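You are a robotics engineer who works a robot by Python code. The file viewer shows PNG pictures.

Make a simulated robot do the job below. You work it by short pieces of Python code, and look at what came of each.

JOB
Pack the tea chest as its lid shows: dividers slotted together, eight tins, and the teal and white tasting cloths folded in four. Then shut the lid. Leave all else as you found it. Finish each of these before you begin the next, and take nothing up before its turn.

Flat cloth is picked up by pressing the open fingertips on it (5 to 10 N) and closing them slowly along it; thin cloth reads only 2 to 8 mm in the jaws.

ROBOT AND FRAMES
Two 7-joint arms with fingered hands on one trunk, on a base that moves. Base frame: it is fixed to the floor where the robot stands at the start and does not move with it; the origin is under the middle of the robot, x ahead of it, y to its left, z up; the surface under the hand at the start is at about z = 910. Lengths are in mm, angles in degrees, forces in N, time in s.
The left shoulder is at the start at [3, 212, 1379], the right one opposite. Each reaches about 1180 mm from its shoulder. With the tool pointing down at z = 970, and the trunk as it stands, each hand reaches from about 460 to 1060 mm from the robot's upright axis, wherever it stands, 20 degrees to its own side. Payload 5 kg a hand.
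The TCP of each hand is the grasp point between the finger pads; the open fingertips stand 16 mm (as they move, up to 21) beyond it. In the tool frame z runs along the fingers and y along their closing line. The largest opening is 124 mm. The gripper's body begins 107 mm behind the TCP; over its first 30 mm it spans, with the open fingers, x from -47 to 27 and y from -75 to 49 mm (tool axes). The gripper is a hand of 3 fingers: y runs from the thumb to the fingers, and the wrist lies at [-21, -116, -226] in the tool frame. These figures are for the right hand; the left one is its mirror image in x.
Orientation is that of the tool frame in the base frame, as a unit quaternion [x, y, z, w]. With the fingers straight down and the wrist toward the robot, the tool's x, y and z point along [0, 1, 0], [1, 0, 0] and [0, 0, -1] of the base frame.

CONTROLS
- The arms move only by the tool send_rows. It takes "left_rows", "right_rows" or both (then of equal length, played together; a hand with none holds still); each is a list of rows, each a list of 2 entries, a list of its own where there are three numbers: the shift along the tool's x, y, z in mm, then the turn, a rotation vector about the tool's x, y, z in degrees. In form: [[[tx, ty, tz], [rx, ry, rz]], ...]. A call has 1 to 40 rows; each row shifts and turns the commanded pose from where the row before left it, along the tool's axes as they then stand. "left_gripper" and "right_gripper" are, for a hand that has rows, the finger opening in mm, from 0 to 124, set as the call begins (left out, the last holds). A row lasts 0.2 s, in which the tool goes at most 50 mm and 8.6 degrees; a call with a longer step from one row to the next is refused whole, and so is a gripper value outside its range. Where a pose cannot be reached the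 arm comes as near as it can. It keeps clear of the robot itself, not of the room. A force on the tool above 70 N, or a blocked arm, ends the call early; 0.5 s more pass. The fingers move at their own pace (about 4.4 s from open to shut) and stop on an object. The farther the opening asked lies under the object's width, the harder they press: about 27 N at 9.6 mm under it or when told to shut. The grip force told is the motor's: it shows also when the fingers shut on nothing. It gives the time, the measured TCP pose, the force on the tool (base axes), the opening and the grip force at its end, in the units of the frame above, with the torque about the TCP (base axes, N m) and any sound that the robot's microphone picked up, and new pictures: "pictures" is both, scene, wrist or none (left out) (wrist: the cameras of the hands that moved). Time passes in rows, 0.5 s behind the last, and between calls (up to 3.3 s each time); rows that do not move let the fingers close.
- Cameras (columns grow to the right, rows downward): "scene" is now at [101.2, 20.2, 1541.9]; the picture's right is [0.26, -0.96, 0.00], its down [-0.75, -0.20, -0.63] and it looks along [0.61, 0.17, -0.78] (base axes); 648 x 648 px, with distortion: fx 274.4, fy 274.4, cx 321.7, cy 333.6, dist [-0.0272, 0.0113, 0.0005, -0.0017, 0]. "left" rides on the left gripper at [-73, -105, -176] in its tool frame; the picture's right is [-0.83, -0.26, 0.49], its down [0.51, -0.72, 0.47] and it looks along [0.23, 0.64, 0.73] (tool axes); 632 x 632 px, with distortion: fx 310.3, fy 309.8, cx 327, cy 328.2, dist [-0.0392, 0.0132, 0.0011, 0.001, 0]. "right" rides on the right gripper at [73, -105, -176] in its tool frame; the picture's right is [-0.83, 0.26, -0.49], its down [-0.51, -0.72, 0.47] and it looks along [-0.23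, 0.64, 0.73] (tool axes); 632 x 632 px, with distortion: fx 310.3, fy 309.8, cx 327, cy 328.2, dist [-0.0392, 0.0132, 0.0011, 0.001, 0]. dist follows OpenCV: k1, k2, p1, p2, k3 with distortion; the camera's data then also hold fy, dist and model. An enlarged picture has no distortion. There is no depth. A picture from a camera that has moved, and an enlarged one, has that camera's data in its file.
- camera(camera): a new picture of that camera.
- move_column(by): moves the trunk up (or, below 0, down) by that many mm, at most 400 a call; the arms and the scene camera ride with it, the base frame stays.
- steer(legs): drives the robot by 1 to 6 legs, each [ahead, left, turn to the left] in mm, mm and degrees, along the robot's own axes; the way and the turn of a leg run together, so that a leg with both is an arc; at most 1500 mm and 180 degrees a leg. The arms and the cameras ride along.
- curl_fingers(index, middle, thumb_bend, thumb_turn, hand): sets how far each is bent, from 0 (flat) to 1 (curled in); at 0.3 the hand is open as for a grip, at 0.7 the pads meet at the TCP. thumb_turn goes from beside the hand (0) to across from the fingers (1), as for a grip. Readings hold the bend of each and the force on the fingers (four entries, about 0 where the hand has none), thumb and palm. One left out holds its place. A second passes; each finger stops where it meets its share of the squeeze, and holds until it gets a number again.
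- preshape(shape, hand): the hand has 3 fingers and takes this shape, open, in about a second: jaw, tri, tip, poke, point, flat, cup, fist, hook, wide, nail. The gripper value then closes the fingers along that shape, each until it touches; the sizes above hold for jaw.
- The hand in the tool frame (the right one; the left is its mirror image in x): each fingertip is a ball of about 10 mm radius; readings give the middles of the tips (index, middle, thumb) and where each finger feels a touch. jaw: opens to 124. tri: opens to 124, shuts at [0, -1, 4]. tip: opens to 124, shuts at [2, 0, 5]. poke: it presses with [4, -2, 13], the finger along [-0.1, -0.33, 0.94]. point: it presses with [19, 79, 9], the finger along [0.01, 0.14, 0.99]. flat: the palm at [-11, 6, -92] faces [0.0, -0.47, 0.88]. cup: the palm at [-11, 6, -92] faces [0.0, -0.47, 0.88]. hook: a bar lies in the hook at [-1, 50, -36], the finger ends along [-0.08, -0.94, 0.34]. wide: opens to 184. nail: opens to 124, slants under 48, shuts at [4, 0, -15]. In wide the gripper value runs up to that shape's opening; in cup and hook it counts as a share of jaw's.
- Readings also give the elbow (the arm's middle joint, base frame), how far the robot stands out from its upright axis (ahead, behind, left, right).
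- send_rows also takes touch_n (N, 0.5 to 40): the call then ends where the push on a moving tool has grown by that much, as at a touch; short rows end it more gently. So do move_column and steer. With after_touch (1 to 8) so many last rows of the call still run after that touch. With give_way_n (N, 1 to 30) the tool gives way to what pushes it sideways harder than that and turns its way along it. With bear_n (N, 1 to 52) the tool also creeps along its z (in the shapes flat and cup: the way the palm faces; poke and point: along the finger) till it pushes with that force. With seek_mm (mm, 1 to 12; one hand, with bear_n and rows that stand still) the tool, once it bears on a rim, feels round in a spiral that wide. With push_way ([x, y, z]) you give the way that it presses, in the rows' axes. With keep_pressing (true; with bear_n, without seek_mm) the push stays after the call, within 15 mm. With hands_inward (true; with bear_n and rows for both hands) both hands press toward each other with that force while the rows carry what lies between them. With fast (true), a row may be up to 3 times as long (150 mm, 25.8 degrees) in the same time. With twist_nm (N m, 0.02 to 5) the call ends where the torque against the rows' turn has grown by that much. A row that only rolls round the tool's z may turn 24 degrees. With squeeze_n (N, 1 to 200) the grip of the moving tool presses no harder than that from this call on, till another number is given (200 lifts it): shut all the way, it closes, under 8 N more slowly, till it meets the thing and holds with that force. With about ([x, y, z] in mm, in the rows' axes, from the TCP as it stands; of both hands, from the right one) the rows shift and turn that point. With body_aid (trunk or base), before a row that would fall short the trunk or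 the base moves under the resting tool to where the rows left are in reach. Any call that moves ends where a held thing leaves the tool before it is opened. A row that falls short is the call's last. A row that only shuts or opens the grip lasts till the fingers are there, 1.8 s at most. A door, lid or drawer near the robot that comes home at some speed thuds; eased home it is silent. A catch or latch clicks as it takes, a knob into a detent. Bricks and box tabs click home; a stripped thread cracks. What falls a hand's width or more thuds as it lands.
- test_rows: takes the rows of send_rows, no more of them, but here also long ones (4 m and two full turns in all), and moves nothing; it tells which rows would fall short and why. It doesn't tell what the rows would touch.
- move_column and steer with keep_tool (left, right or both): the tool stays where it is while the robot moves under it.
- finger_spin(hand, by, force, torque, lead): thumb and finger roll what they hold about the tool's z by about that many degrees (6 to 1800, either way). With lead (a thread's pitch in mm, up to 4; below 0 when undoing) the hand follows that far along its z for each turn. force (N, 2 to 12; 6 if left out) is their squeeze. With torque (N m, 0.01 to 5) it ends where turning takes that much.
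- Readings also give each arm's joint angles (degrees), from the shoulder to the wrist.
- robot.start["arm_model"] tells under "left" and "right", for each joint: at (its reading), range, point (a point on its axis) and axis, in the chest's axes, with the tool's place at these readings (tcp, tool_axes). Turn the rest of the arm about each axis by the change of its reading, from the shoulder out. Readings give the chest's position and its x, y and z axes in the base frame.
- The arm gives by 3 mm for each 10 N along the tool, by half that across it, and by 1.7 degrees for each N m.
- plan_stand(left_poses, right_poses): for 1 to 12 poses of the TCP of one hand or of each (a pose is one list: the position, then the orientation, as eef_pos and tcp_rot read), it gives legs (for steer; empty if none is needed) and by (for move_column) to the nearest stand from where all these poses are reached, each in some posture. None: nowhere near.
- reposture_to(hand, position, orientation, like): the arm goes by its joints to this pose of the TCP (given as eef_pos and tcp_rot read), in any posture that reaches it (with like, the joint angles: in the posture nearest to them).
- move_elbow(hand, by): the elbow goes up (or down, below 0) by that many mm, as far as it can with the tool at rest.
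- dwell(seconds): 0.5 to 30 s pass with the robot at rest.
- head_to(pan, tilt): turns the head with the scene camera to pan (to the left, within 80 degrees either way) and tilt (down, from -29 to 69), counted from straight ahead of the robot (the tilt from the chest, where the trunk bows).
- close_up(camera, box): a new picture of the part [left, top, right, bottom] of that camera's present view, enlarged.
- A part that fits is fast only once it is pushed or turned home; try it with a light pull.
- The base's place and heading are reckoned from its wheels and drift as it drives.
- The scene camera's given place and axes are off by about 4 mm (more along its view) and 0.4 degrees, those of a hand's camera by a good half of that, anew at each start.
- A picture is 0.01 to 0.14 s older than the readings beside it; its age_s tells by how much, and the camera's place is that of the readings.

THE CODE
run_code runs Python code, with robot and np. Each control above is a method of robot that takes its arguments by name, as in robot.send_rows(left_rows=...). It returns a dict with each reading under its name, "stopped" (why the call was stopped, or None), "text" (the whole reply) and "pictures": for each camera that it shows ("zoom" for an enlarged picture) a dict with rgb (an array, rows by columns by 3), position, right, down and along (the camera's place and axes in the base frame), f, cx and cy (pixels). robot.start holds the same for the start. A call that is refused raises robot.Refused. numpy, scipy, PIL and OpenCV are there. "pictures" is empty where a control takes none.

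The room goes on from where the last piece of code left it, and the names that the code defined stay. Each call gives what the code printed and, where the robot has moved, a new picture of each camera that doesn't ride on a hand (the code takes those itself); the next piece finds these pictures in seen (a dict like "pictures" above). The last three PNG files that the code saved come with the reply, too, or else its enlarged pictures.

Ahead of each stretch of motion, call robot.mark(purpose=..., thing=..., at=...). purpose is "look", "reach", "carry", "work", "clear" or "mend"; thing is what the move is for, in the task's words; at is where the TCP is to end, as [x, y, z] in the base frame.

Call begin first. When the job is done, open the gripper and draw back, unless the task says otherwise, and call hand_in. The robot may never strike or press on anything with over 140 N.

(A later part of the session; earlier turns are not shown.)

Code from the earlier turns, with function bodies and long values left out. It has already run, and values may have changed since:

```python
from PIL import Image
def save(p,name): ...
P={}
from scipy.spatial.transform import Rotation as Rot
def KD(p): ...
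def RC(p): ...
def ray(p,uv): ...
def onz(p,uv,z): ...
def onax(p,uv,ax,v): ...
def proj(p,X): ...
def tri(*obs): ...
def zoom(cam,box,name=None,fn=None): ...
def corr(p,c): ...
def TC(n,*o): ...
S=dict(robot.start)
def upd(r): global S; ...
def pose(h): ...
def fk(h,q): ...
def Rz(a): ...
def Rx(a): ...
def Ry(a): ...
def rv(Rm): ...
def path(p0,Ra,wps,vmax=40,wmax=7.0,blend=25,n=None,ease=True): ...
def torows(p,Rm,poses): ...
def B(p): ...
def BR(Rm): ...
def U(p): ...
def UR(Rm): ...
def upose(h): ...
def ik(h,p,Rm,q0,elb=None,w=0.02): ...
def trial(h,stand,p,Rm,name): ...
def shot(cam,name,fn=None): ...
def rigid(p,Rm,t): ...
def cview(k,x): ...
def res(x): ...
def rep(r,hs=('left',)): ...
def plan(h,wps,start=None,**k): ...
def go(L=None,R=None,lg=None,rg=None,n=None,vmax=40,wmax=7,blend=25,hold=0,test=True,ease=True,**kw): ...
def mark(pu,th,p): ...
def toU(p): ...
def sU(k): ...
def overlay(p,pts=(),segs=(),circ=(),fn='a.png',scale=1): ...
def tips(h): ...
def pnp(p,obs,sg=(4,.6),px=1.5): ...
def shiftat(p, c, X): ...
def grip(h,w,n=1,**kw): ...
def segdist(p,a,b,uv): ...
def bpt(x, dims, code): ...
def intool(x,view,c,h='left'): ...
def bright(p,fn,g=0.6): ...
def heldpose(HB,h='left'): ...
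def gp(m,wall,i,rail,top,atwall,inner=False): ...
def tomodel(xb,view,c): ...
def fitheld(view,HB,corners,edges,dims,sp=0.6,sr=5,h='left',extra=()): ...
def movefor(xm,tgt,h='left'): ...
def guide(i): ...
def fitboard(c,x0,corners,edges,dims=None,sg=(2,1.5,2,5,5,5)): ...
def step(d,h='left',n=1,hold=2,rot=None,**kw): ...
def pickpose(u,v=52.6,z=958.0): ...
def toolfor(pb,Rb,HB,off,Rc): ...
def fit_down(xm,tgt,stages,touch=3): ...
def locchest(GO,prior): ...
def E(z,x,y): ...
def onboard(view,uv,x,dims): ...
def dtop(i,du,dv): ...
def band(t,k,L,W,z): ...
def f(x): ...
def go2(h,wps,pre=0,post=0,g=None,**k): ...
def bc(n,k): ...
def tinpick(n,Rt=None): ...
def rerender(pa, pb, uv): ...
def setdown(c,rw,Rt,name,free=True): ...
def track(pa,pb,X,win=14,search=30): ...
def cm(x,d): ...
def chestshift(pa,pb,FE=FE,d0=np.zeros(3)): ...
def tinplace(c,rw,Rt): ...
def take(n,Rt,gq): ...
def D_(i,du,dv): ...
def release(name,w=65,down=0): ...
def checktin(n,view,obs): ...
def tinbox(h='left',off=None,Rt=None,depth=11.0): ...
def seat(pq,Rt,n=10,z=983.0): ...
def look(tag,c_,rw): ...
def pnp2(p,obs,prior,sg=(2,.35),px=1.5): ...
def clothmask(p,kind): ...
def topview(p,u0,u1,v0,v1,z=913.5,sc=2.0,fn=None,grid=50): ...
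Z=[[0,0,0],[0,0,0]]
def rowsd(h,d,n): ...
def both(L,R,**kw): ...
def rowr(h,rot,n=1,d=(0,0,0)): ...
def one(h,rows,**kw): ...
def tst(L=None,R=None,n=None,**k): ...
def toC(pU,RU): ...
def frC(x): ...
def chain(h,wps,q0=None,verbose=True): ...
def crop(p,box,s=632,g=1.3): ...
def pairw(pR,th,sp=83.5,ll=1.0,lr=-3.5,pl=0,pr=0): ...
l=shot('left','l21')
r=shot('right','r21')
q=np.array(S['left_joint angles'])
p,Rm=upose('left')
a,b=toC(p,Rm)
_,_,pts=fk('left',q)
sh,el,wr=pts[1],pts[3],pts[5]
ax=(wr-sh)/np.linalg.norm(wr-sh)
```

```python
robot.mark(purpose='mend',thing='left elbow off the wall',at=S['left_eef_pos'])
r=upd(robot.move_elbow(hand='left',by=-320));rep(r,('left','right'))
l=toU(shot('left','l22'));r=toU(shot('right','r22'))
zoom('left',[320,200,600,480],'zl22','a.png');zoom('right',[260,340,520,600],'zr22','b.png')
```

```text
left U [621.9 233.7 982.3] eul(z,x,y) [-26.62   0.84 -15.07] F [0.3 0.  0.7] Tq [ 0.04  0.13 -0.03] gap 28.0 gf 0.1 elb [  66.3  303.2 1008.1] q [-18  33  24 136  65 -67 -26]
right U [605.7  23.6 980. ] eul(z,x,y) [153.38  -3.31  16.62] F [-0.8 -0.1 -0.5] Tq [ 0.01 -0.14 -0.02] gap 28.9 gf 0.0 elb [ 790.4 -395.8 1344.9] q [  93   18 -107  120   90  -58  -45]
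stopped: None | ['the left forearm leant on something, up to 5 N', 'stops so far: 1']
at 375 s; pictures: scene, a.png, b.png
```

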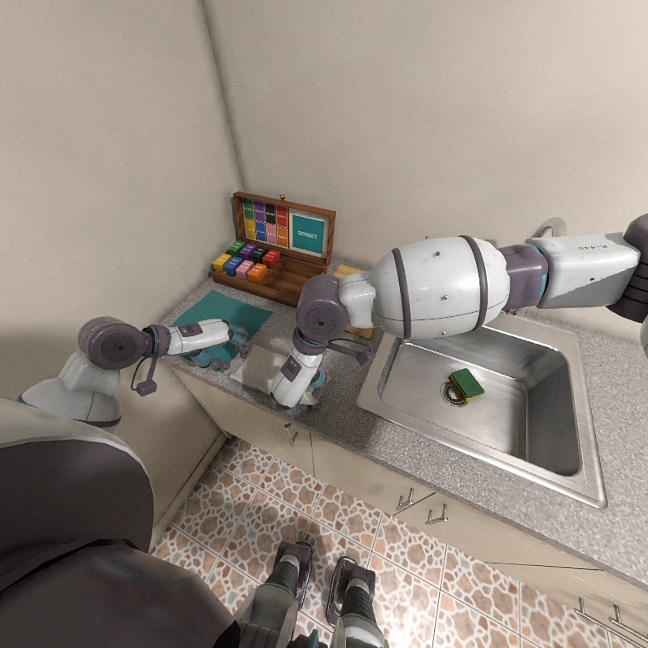

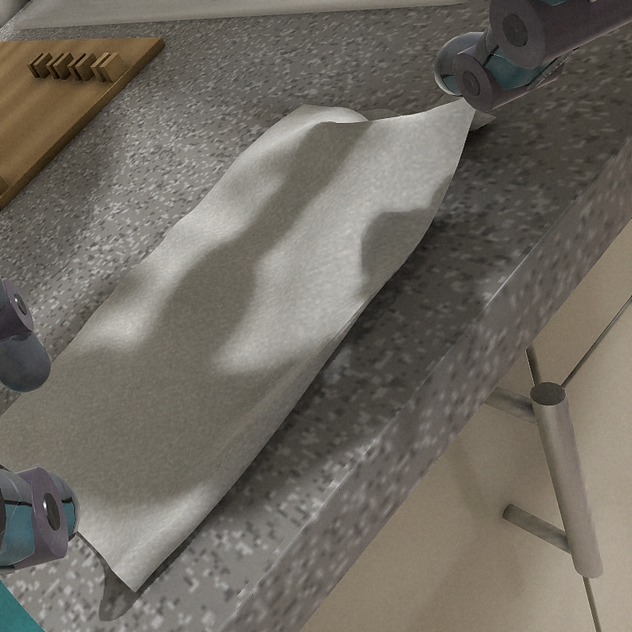

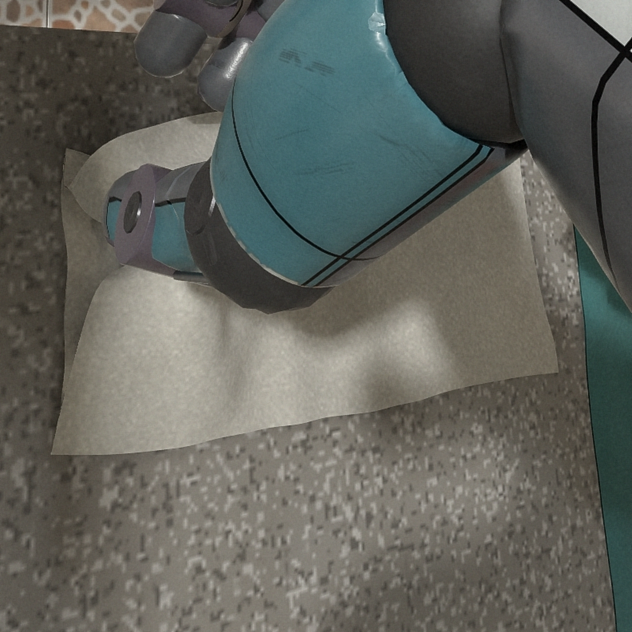

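```python
mark('reach','white tasting cloth',(691,133,945))
go(L=[((680,195,985),E(-55,0,-4))],R=[((607,65,985),E(120,-3,4))],vmax=30,wmax=6.5,lg=42,rg=42)
assert U(S['left_elbow'])[1]<420
go(L=[((692,140,965),E(-86,0,0.5)),((692,133,946),E(-90,0,0.9))],R=[((607,126,965),E(94,-2.5,-0.5)),((608,133,946),E(90,-1.5,-0.8))],vmax=25,wmax=6,blend=12,hold=1)
l=shot('left','l23');r=shot('right','r23')
Image.fromarray(np.hstack([l['rgb'],r['rgb']])).save('c.png')
A=topview(toU(l),570,750,-10,290,z=918,sc=2.5,fn='a.png',grid=25);Bv=topview(toU(r),570,750,-10,290,z=918,sc=2.5,fn='b.png',grid=25)
Image.fromarray(np.vstack([np.array(Image.open('a.png')),np.array(Image.open('b.png'))])).save('a.png')
zoom('scene',[220,330,340,450],'z23','b.png')
```

```text
left U [678.6 194.7 983.1] eul(z,x,y) [-54.82   0.13  -3.89] F [ 0.1 -0.3  0.4] Tq [ 0.09  0.07 -0.03] gap 40.7 gf 0.1 elb [ 213.8  400.7 1046.9] q [  6  46   1 125  76 -80 -36]
right U [607.1  63.8 986.9] eul(z,x,y) [120.17  -3.38   3.79] F [-0.1 -0.1  0. ] Tq [ 0.01 -0.01  0.  ] gap 41.0 gf 0.0 elb [ 781.2 -437.6 1307. ] q [  88   23 -103  121   78  -47  -13]
stopped: None | ["left joints allow a turn about the tool's z of: [180.0, -110.0]", "right joints allow a turn about the tool's z of: [100.0, -180.0]", 'stops so far: 1']
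left U [692.7 132.5 946.3] eul(z,x,y) [-89.99   0.04   0.46] F [-0.1 -0.4  0.1] Tq [ 0.06 -0.01 -0.01] gap 40.7 gf 0.0 elb [ 315.3  389.  1043. ] q [ 22  43 -19 116  82 -93 -60]
right U [608.7 134.  946.3] eul(z,x,y) [89.65 -1.79 -0.77] F [-0.  -0.2 -0.1] Tq [ 0.03  0.   -0.01] gap 41.0 gf 0.0 elb [ 761.6 -403.9 1214. ] q [ 76  18 -99 119  46 -53  29]
stopped: None | ["left joints allow a turn about the tool's z of: [150.0, -90.0]", "right joints allow a turn about the tool's z of: [80.0, -80.0]", 'stops so far: 1']
at 380 s; pictures: scene, c.png, a.png, b.png
```

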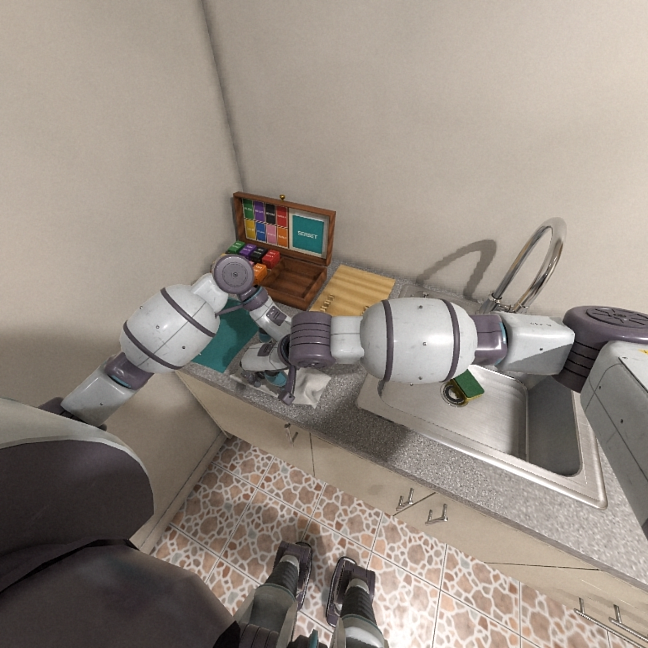

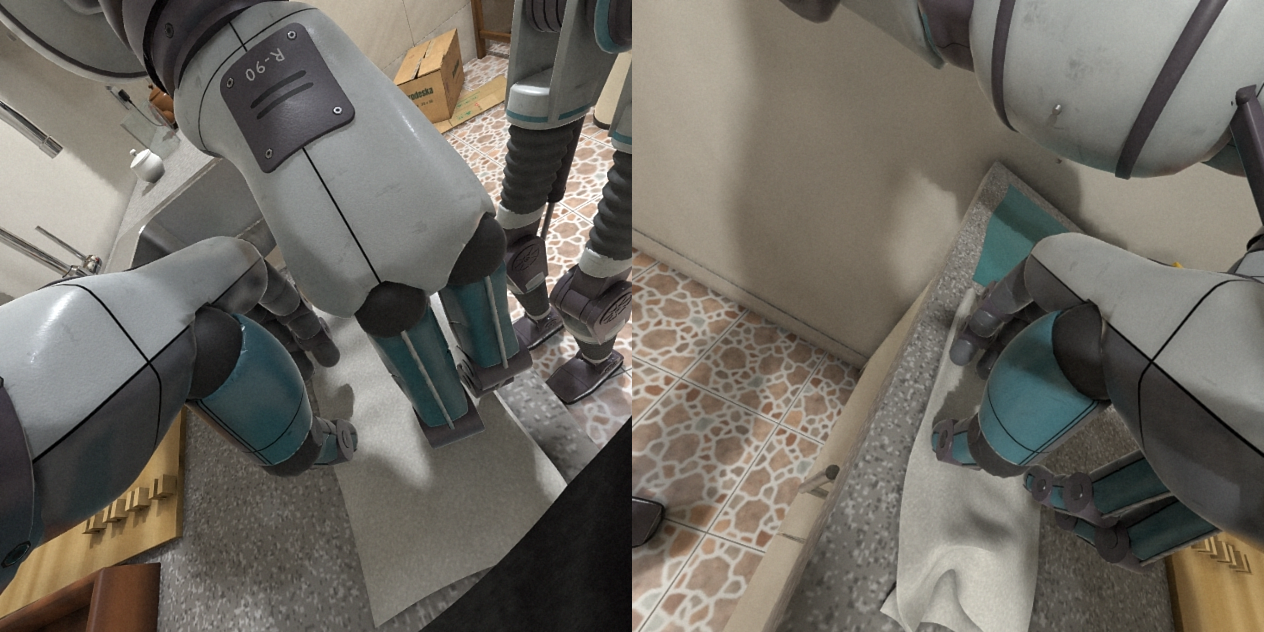

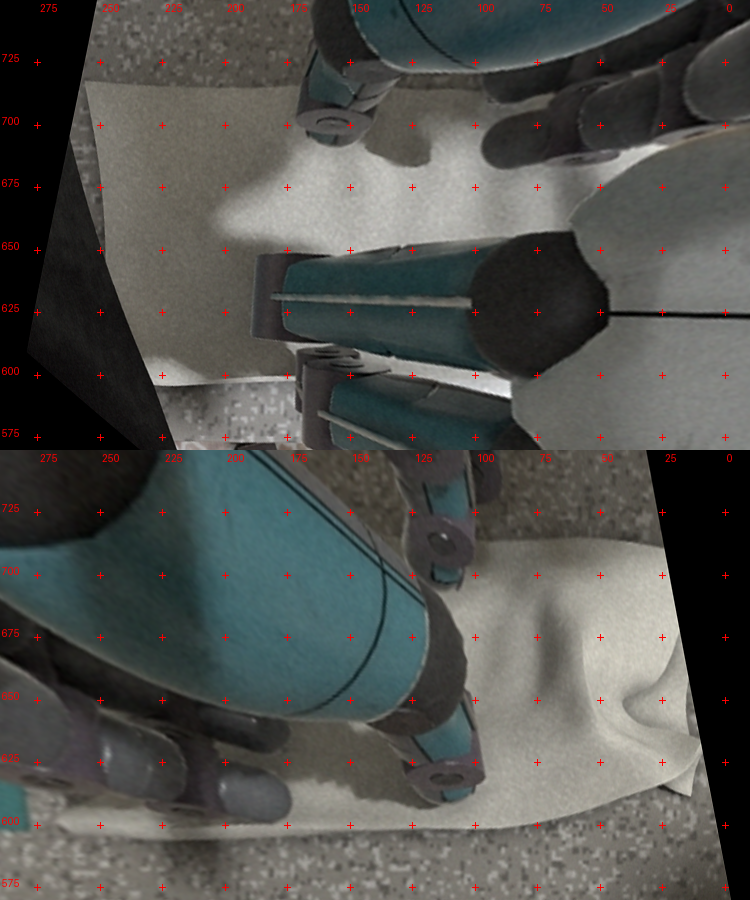

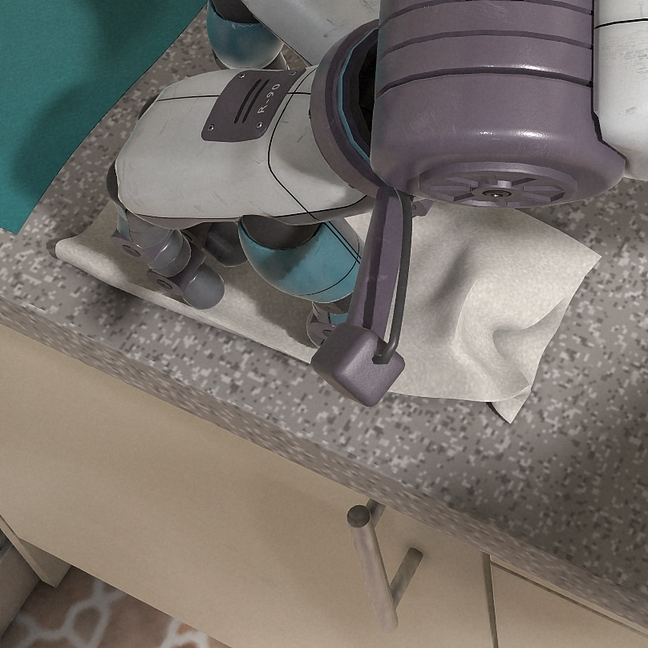

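```python
mark('reach','white tasting cloth',(694,133,928))
go(L=[((694,133,933),E(-90,0,0.9))],R=[((611.5,133.5,933),E(90,-1.5,-0.8))],n=3)
both([Z]*6,[Z]*6,bear_n=8)
print(tips('left'),tips('right'))
```

```text
left U [693.7 133.2 932.1] eul(z,x,y) [-89.88  -0.26   0.94] F [ 0.3 -0.8  0. ] Tq [ 0.12  0.05 -0.05] gap 40.7 gf 0.0 elb [ 313.3  387.6 1040.1] q [ 22  42 -20 115  81 -92 -60]
right U [611.1 133.7 932.2] eul(z,x,y) [90.23 -1.31 -0.46] F [-0.1  0.1  0. ] Tq [-0.01  0.    0.  ] gap 41.1 gf 0.1 elb [ 759.5 -404.5 1209.1] q [  76   18 -100  118   47  -51   28]
stopped: None | ["left joints allow a turn about the tool's z of: [150.0, -90.0]", "right joints allow a turn about the tool's z of: [80.0, -80.0]", 'stops so far: 1']
left U [693.5 132.8 926.2] eul(z,x,y) [-89.88  -0.06   0.58] F [-0.3 -0.9  8.9] Tq [-0.04  0.01 -0.05] gap 42.7 gf 0.2 elb [ 311.1  386.9 1038.9] q [ 21  42 -20 114  81 -92 -61]
right U [610.8 133.4 927.5] eul(z,x,y) [90.23 -1.3  -0.35] F [ 0.6 -0.6  8. ] Tq [-0.11 -0.    0.02] gap 42.6 gf 0.0 elb [ 758.6 -403.2 1205.1] q [  75   18 -100  117   47  -51   28]
stopped: None | ["left joints allow a turn about the tool's z of: [150.0, -90.0]", "right joints allow a turn about the tool's z of: [100.0, -80.0]", 'stops so far: 1']
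left [[-7.7, 29.6, 4.7], [15.9, 30.5, 5.5], [-0.4, -32.0, 2.8]] [0.0, 0.1, 0.1, 0.0, 0.1, 0.0]
right [[7.8, 29.9, 5.3], [-15.3, 31.1, 5.2], [-1.0, -32.2, 4.2]] [0.0, 0.0, 0.0, 0.0, 0.9, 0.0]
[array([685.9, 103.2, 921.2]), array([709.5, 102.4, 920.4]), array([693. , 164.8, 923.7])] [array([603. , 163.3, 922.2]), array([626.1, 164.6, 922.8]), array([612. , 101.2, 923.1])]
at 382 s; pictures: scene
```

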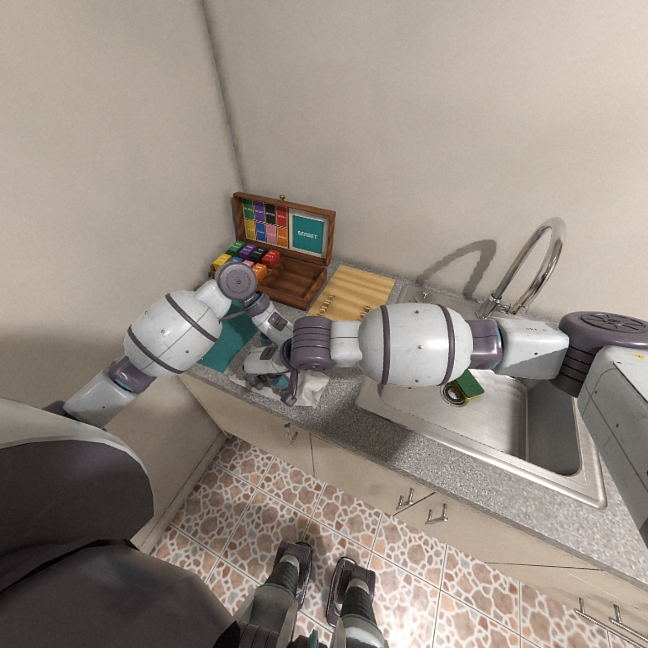

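```python
mark('work','white tasting cloth',(694,133,927))
both(rowr('left',(-0.15,0,0),1)+[Z]*10,rowr('right',(-0.15,0,0),1)+[Z]*10,bear_n=8,left_gripper=0,right_gripper=0,squeeze_n=20)
print(tips('left'),tips('right'))
l=shot('left','l24');r=shot('right','r24')
Image.fromarray(np.hstack([l['rgb'],r['rgb']])).save('c.png')
a=zoom('left',[260,300,460,500],'zl');b=zoom('right',[250,320,450,520],'zr')
Image.fromarray(np.hstack([a['rgb'],b['rgb']])).point(lambda x:min(255,x*1.3)).save('a.png')
zoom('scene',[220,330,340,450],'z24','b.png')
```

```text
left U [693.1 132.3 926.7] eul(z,x,y) [-89.88  -0.15   0.93] F [-3.5 -1.7  7.4] Tq [0.1  0.06 0.06] gap 0.0 gf 19.7 elb [ 312.   386.7 1038.9] q [ 21  42 -20 115  80 -92 -61]
right U [612.1 133.6 927.7] eul(z,x,y) [90.23 -1.43 -0.57] F [2.7 1.5 4.1] Tq [-0.05 -0.01  0.05] gap 0.0 gf 20.2 elb [ 758.4 -404.6 1205. ] q [  75   18 -100  117   47  -51   28]
stopped: None | ["left joints allow a turn about the tool's z of: [150.0, -90.0]", "right joints allow a turn about the tool's z of: [80.0, -80.0]", 'stops so far: 1']
left [[-15.2, 2.8, 5.0], [15.3, -1.0, 4.7], [-2.6, -11.9, 3.7]] [0.0, 0.0, 0.1, 0.1, 0.1, 0.1]
right [[7.4, 6.3, 4.3], [-15.5, 4.1, 5.2], [-2.1, -11.6, 4.1]] [0.1, 0.0, 0.0, 0.0, 0.5, 0.0]
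[array([677.9, 129.6, 921.7]), array([708.4, 133.4, 922. ]), array([690.5, 144.3, 923.2])] [array([604.7, 139.9, 923.3]), array([627.7, 137.8, 922.9]), array([614.3, 122. , 923.5])]
at 385 s; pictures: scene, c.png, a.png, b.png
```

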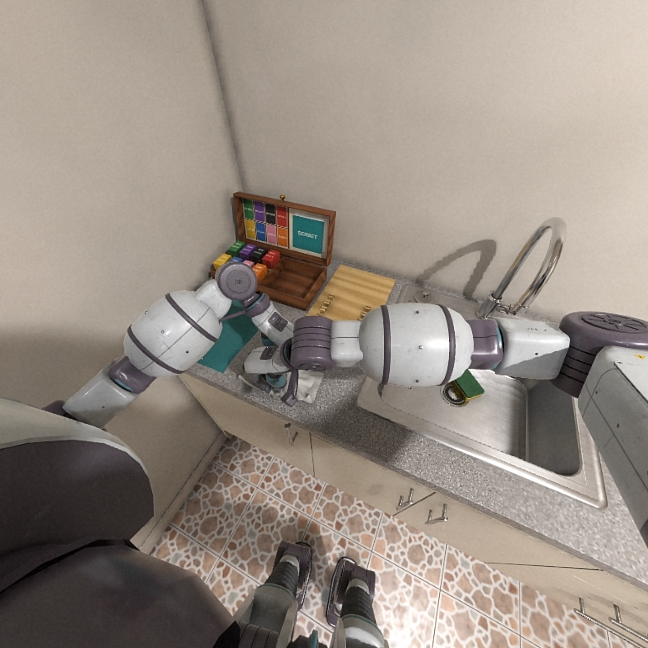

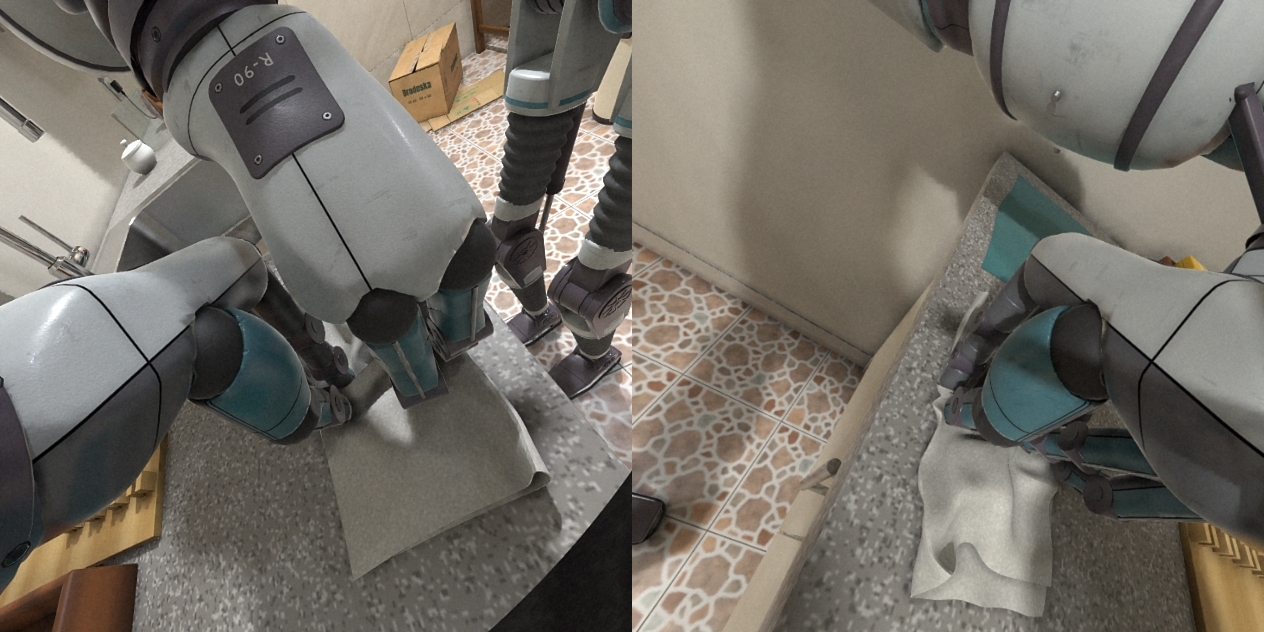

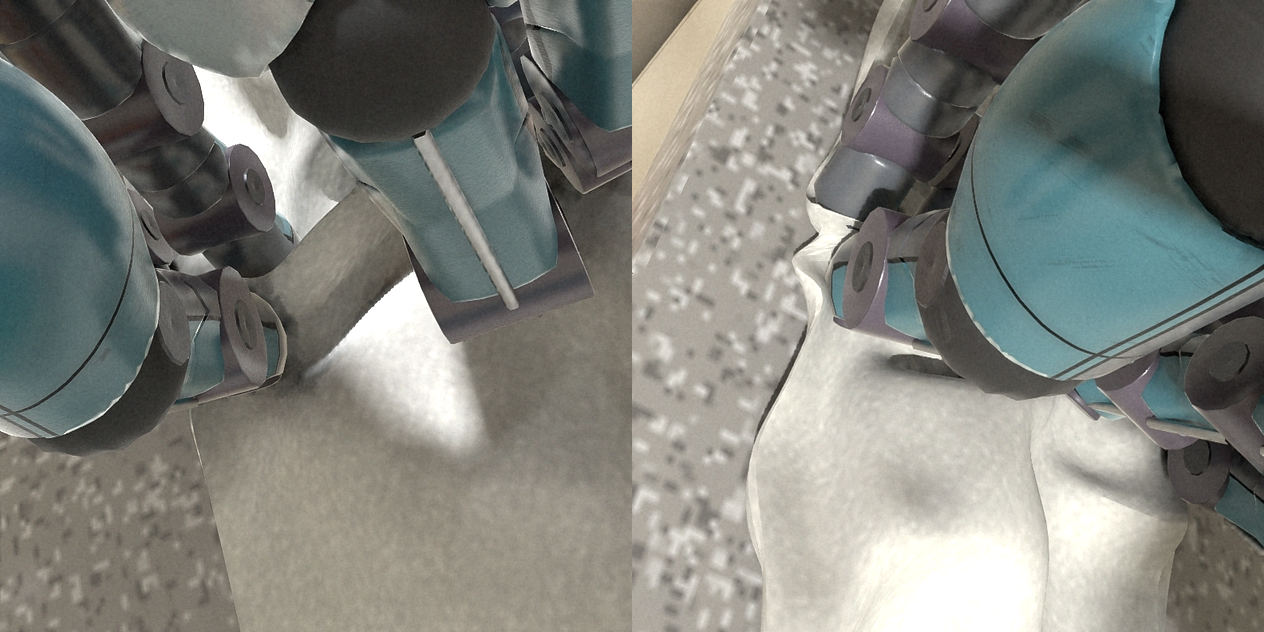

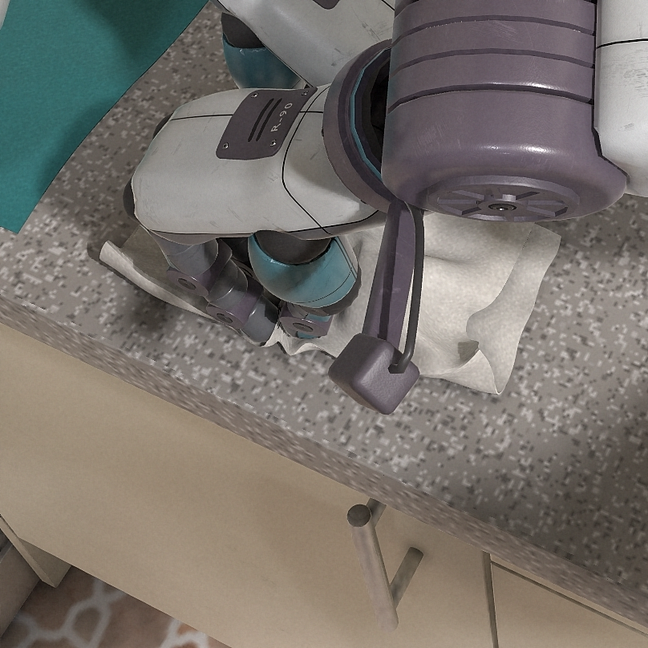

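```python
l=toU(P['l24']);r=toU(zoom('right',[230,400,462,632],'zr24','b.png'))
A=topview(l,570,750,-10,290,z=918,sc=2.5,fn='a.png',grid=25);Bv=topview(r,570,750,-10,290,z=918,sc=2.5,fn='c.png',grid=25)
Image.fromarray(np.vstack([np.array(Image.open('a.png')),np.array(Image.open('c.png'))])).save('a.png')
zoom('left',[330,380,570,620],'zl24','c.png')
```

```text
at 385 s; pictures: b.png, a.png, c.png
```

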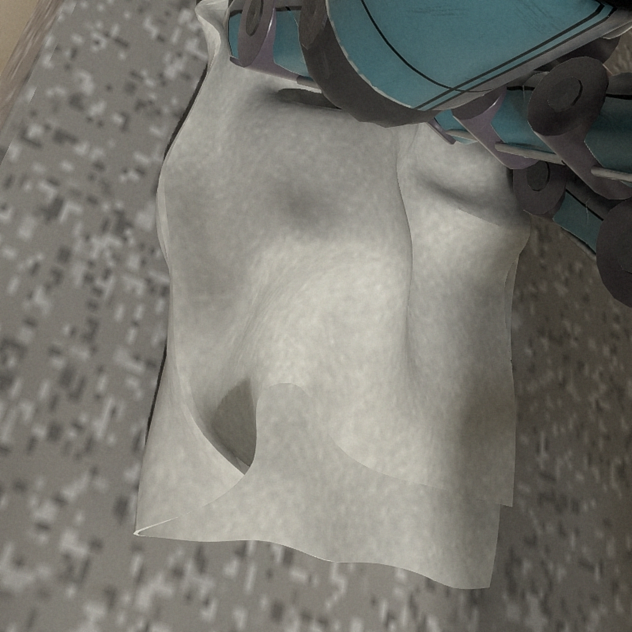

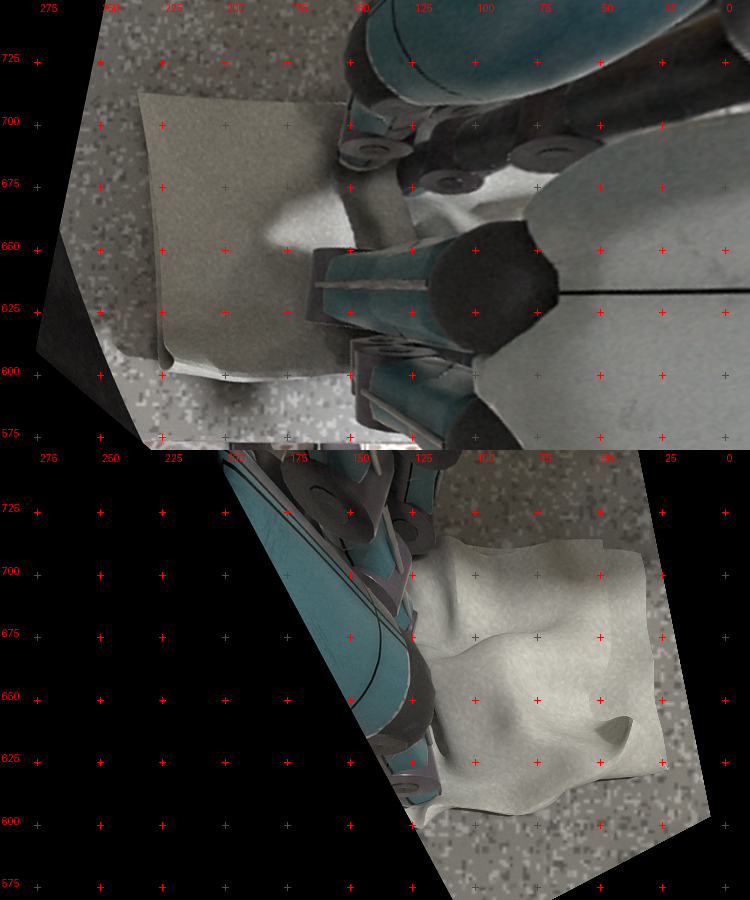

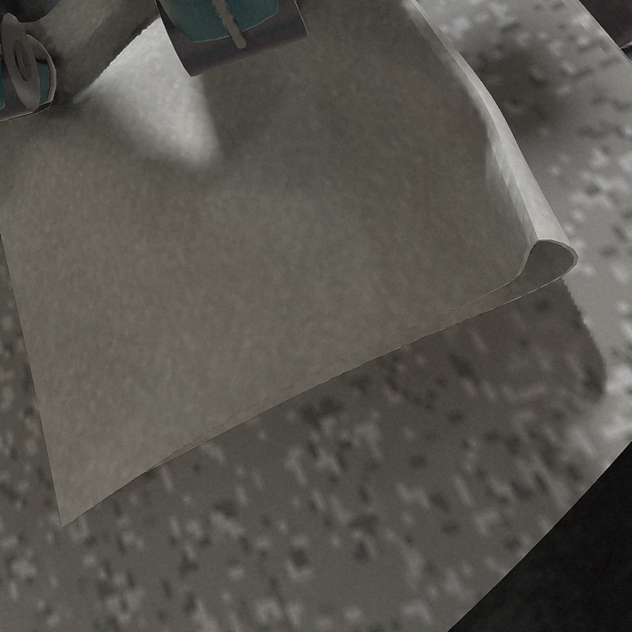

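```python
mark('carry','white tasting cloth',(694,133,980))
pl,Rl=upose('left');pr,Rr=upose('right')
go(L=[(pl+[-0.7,0,55],Rl)],R=[(pr+[0.7,0,54],Rr)],vmax=10,hold=1)
l=shot('left','l25');r=shot('right','r25')
a=zoom('left',[300,330,570,600],'zl25');b=zoom('right',[210,360,470,620],'zr25')
Image.fromarray(np.hstack([a['rgb'],b['rgb']])).point(lambda x:min(255,x*1.3)).save('a.png')
zoom('scene',[220,320,340,440],'z25','b.png')
```

```text
left U [692.4 133.1 978.8] eul(z,x,y) [-89.88  -0.15   0.93] F [-2.3 -1.1  0. ] Tq [0.02 0.02 0.02] gap 0.0 gf 20.4 elb [ 326.9  397.4 1054. ] q [ 24  44 -19 118  84 -95 -56]
right U [612.7 133.5 979. ] eul(z,x,y) [90.23 -1.42 -0.45] F [ 2.3  1.1 -0.2] Tq [-0.02 -0.01  0.04] gap 0.0 gf 19.9 elb [ 767.7 -403.7 1233. ] q [ 78  19 -97 120  51 -54  28]
stopped: None | ["left joints allow a turn about the tool's z of: [150.0, -90.0]", "right joints allow a turn about the tool's z of: [80.0, -80.0]", 'stops so far: 1']
at 387 s; pictures: scene, a.png, b.png
```

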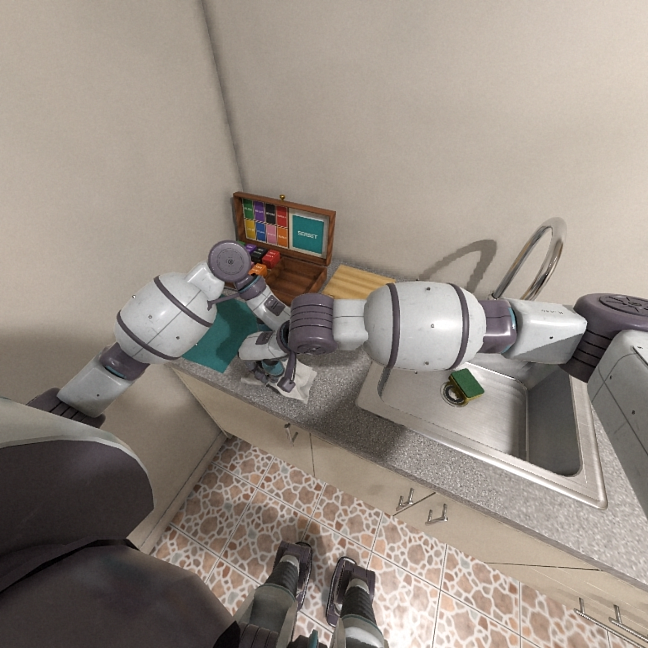

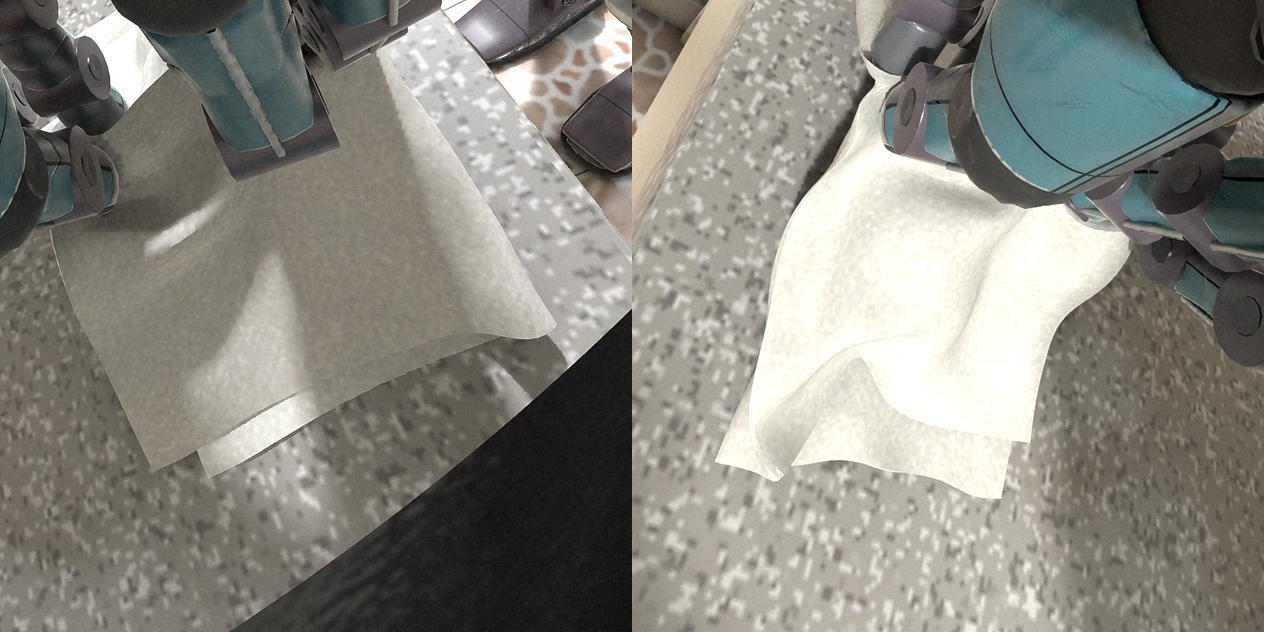

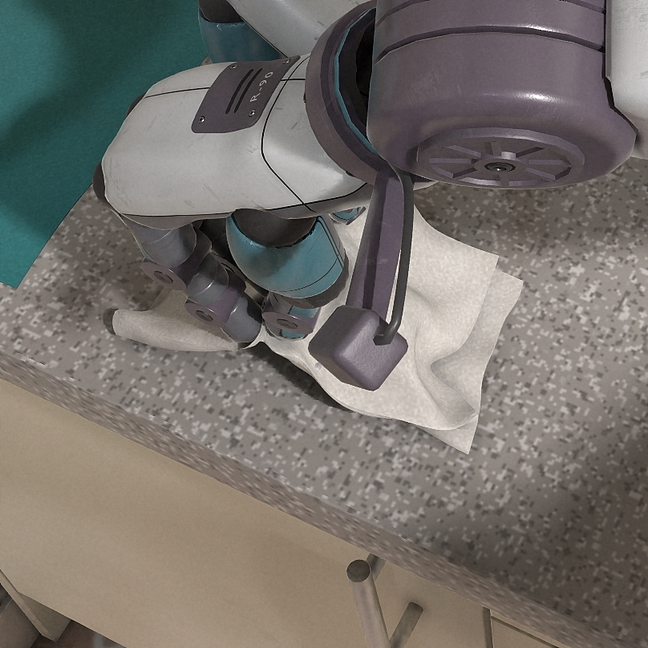

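```python
l=toU(P['zl25']);r=toU(P['zr25']);z=sU('z25')
for nm,uv in[('Ltop',(152,470)),('Lbot',(211,478)),('Lfold',(555,328))]:print(nm,onz(l,uv,918),onz(l,uv,924))
for nm,a,b in[('Rtop',(1030-632,442),(498,256)),('Rbot',(1000-632,498),(522,281)),('Rfold',(715-632,461),(468,453))]:print(nm,tri((r,a),(z,b)),onz(r,a,918))
l0=toU(P['zl24']);r0=toU(P['zr24'])
print('before',onz(l0,(63,526),918),onz(r0,(512,505),918),onz(r0,(490,587),918),onz(r0,(135,532),918))
a=zoom('left',[290,380,390,480],'zl26');b=zoom('right',[380,420,480,520],'zr26')
Image.fromarray(np.hstack([a['rgb'],b['rgb']])).save('a.png')
zoom('scene',[250,365,290,405],'z26','b.png')
```

```text
Ltop [720.4 213.  918. ] [717.9 213.5 924. ]
Lbot [703.3 220.2 918. ] [701.3 220.6 924. ]
Lfold [600.3 217.3 918. ] [600.8 217.8 924. ]
Rtop (array([715.1,  70.8, 918. ]), array([0.3, 0.3])) [715.3  71.1 918. ]
Rbot (array([707.1,  53.7, 917.7]), array([0., 0.])) [706.8  53.7 918. ]
Rfold (array([614.4,  36.8, 919.8]), array([0.5, 0.5])) [614.5  37.  918. ]
before [713.  235.3 918. ] [714.4  49.5 918. ] [709.2  34.  918. ] [622.5  23.1 918. ]
at 387 s; pictures: a.png, b.png
```

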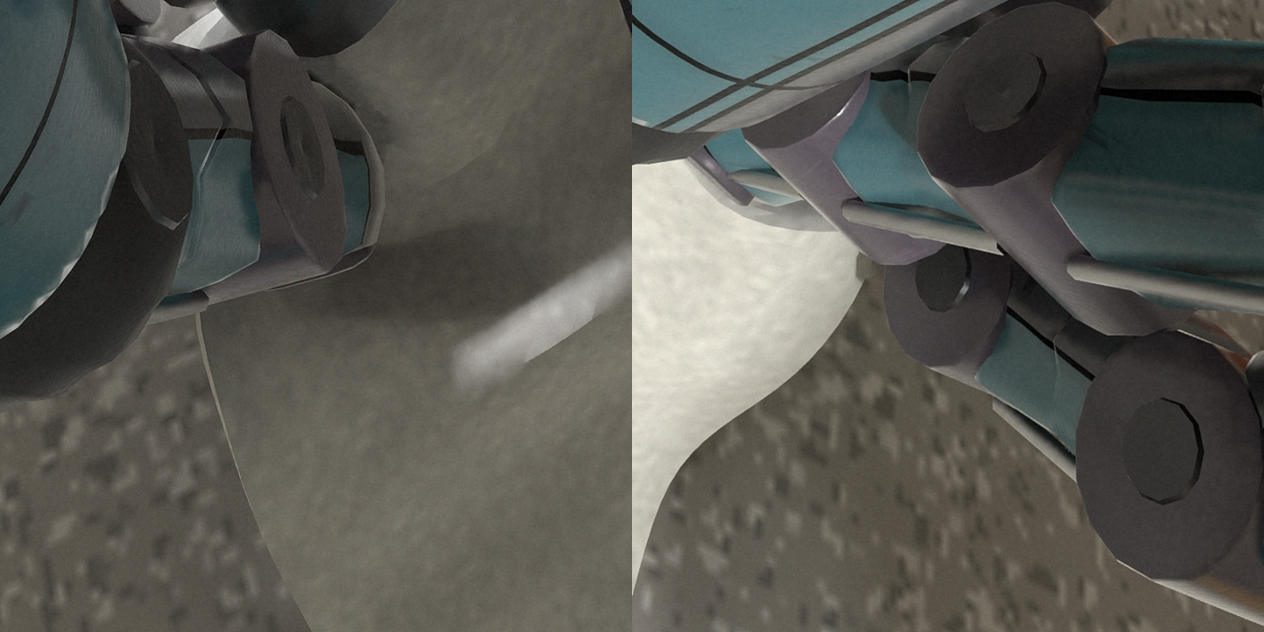

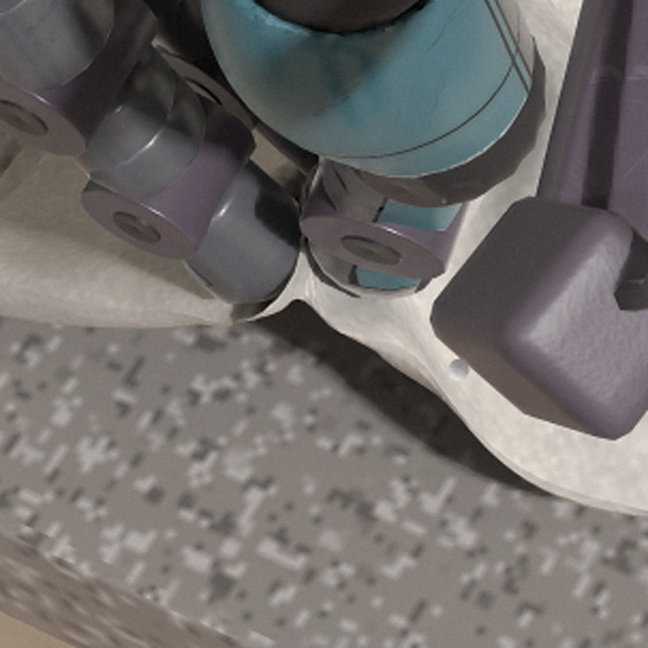

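```python
one('left',rowsd('left',(-1.5,0,16),4)+[Z])
a=zoom('left',[300,330,570,600],'zl27');b=zoom('right',[210,360,470,620],'zr27')
Image.fromarray(np.hstack([a['rgb'],b['rgb']])).point(lambda x:min(255,x*1.2)).save('a.png')
l=toU(a);r=toU(b)
A=topview(l,590,740,170,260,z=918,sc=5,fn='b.png',grid=10);Bv=topview(r,590,740,20,110,z=918,sc=5,fn='c.png',grid=10)
Image.fromarray(np.hstack([np.array(Image.open('b.png')),np.array(Image.open('c.png'))])).save('b.png')
import os;os.remove('c.png')
```

```text
left U [690.5 132.8 994.2] eul(z,x,y) [-89.88  -0.15   0.93] F [-3.  -1.5 -1.2] Tq [ 0.07 -0.    0.03] gap 0.0 gf 19.8 elb [ 330.5  400.7 1058. ] q [ 25  44 -18 119  85 -96 -55]
stopped: None | ["left joints allow a turn about the tool's z of: [150.0, -90.0]", 'stops so far: 1']
[[-11.7, 3.8, 6.6], [15.2, 0.1, 4.2], [-0.9, -10.6, 3.9]] [0.0, 0.0, 0.0, 0.1, 0.1, 0.0]
at 388 s; pictures: scene, a.png, b.png
```

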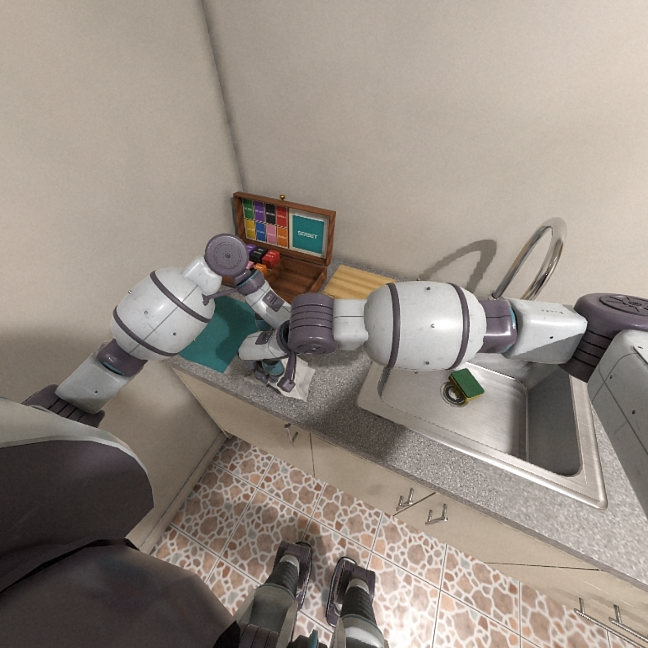

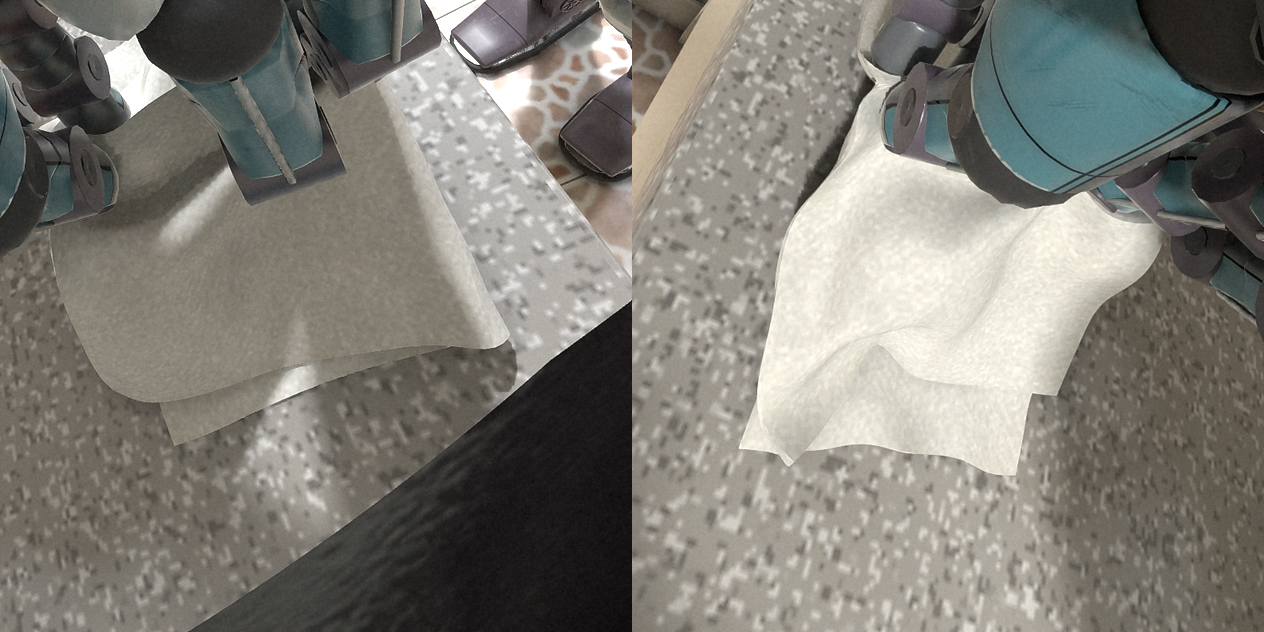

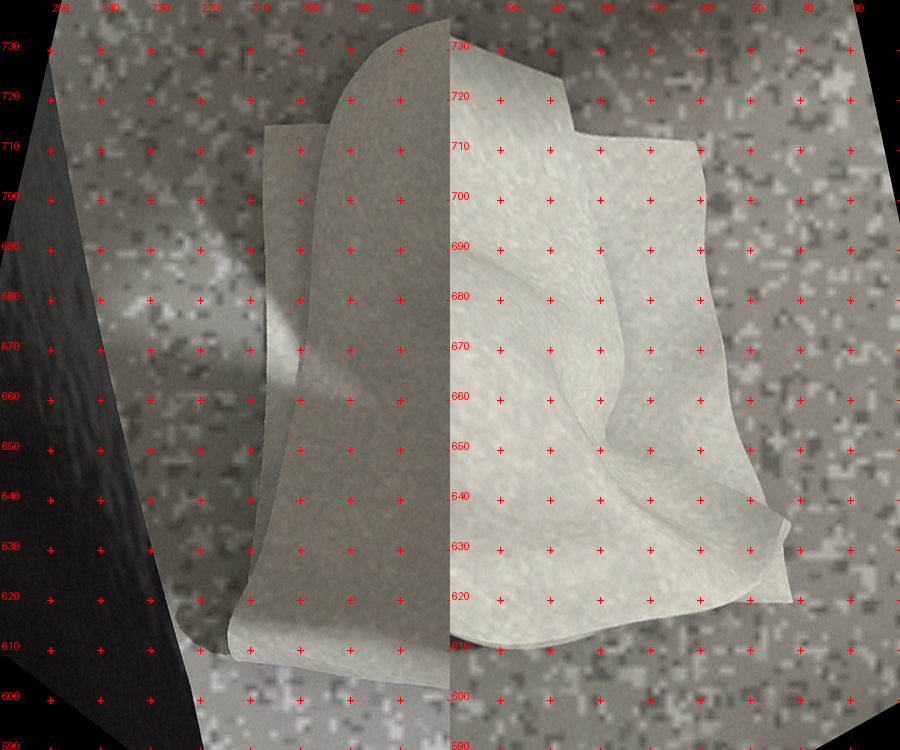

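```python
mark('carry','white tasting cloth',(694,133,1040))
pl,Rl=upose('left');pr,Rr=upose('right')
go(L=[((692.3,133,1040),Rl)],R=[((612.9,133.6,1040),Rr)],vmax=10,hold=1)
a=zoom('left',[300,300,570,570],'zl28');b=zoom('right',[200,330,460,590],'zr28')
Image.fromarray(np.hstack([a['rgb'],b['rgb']])).point(lambda x:min(255,x*1.1)).save('a.png')
zoom('scene',[225,325,325,425],'z28','b.png')
```

```text
left U [ 692.6  132.9 1040.9] eul(z,x,y) [-89.76  -0.15   0.93] F [-2.  -1.1  0.1] Tq [ 0.08 -0.    0.02] gap 0.0 gf 20.3 elb [ 351.7  405.3 1069. ] q [ 29  44 -17 120  88 -99 -51]
right U [ 612.9  133.7 1039.5] eul(z,x,y) [90.23 -1.42 -0.45] F [ 1.7  0.7 -0.4] Tq [ 0.02 -0.    0.02] gap 0.0 gf 19.3 elb [ 778.2 -400.5 1271.1] q [ 83  18 -94 123  57 -57  29]
stopped: None | ["left joints allow a turn about the tool's z of: [150.0, -90.0]", "right joints allow a turn about the tool's z of: [110.0, -80.0]", 'stops so far: 1']
at 392 s; pictures: scene, a.png, b.png
```

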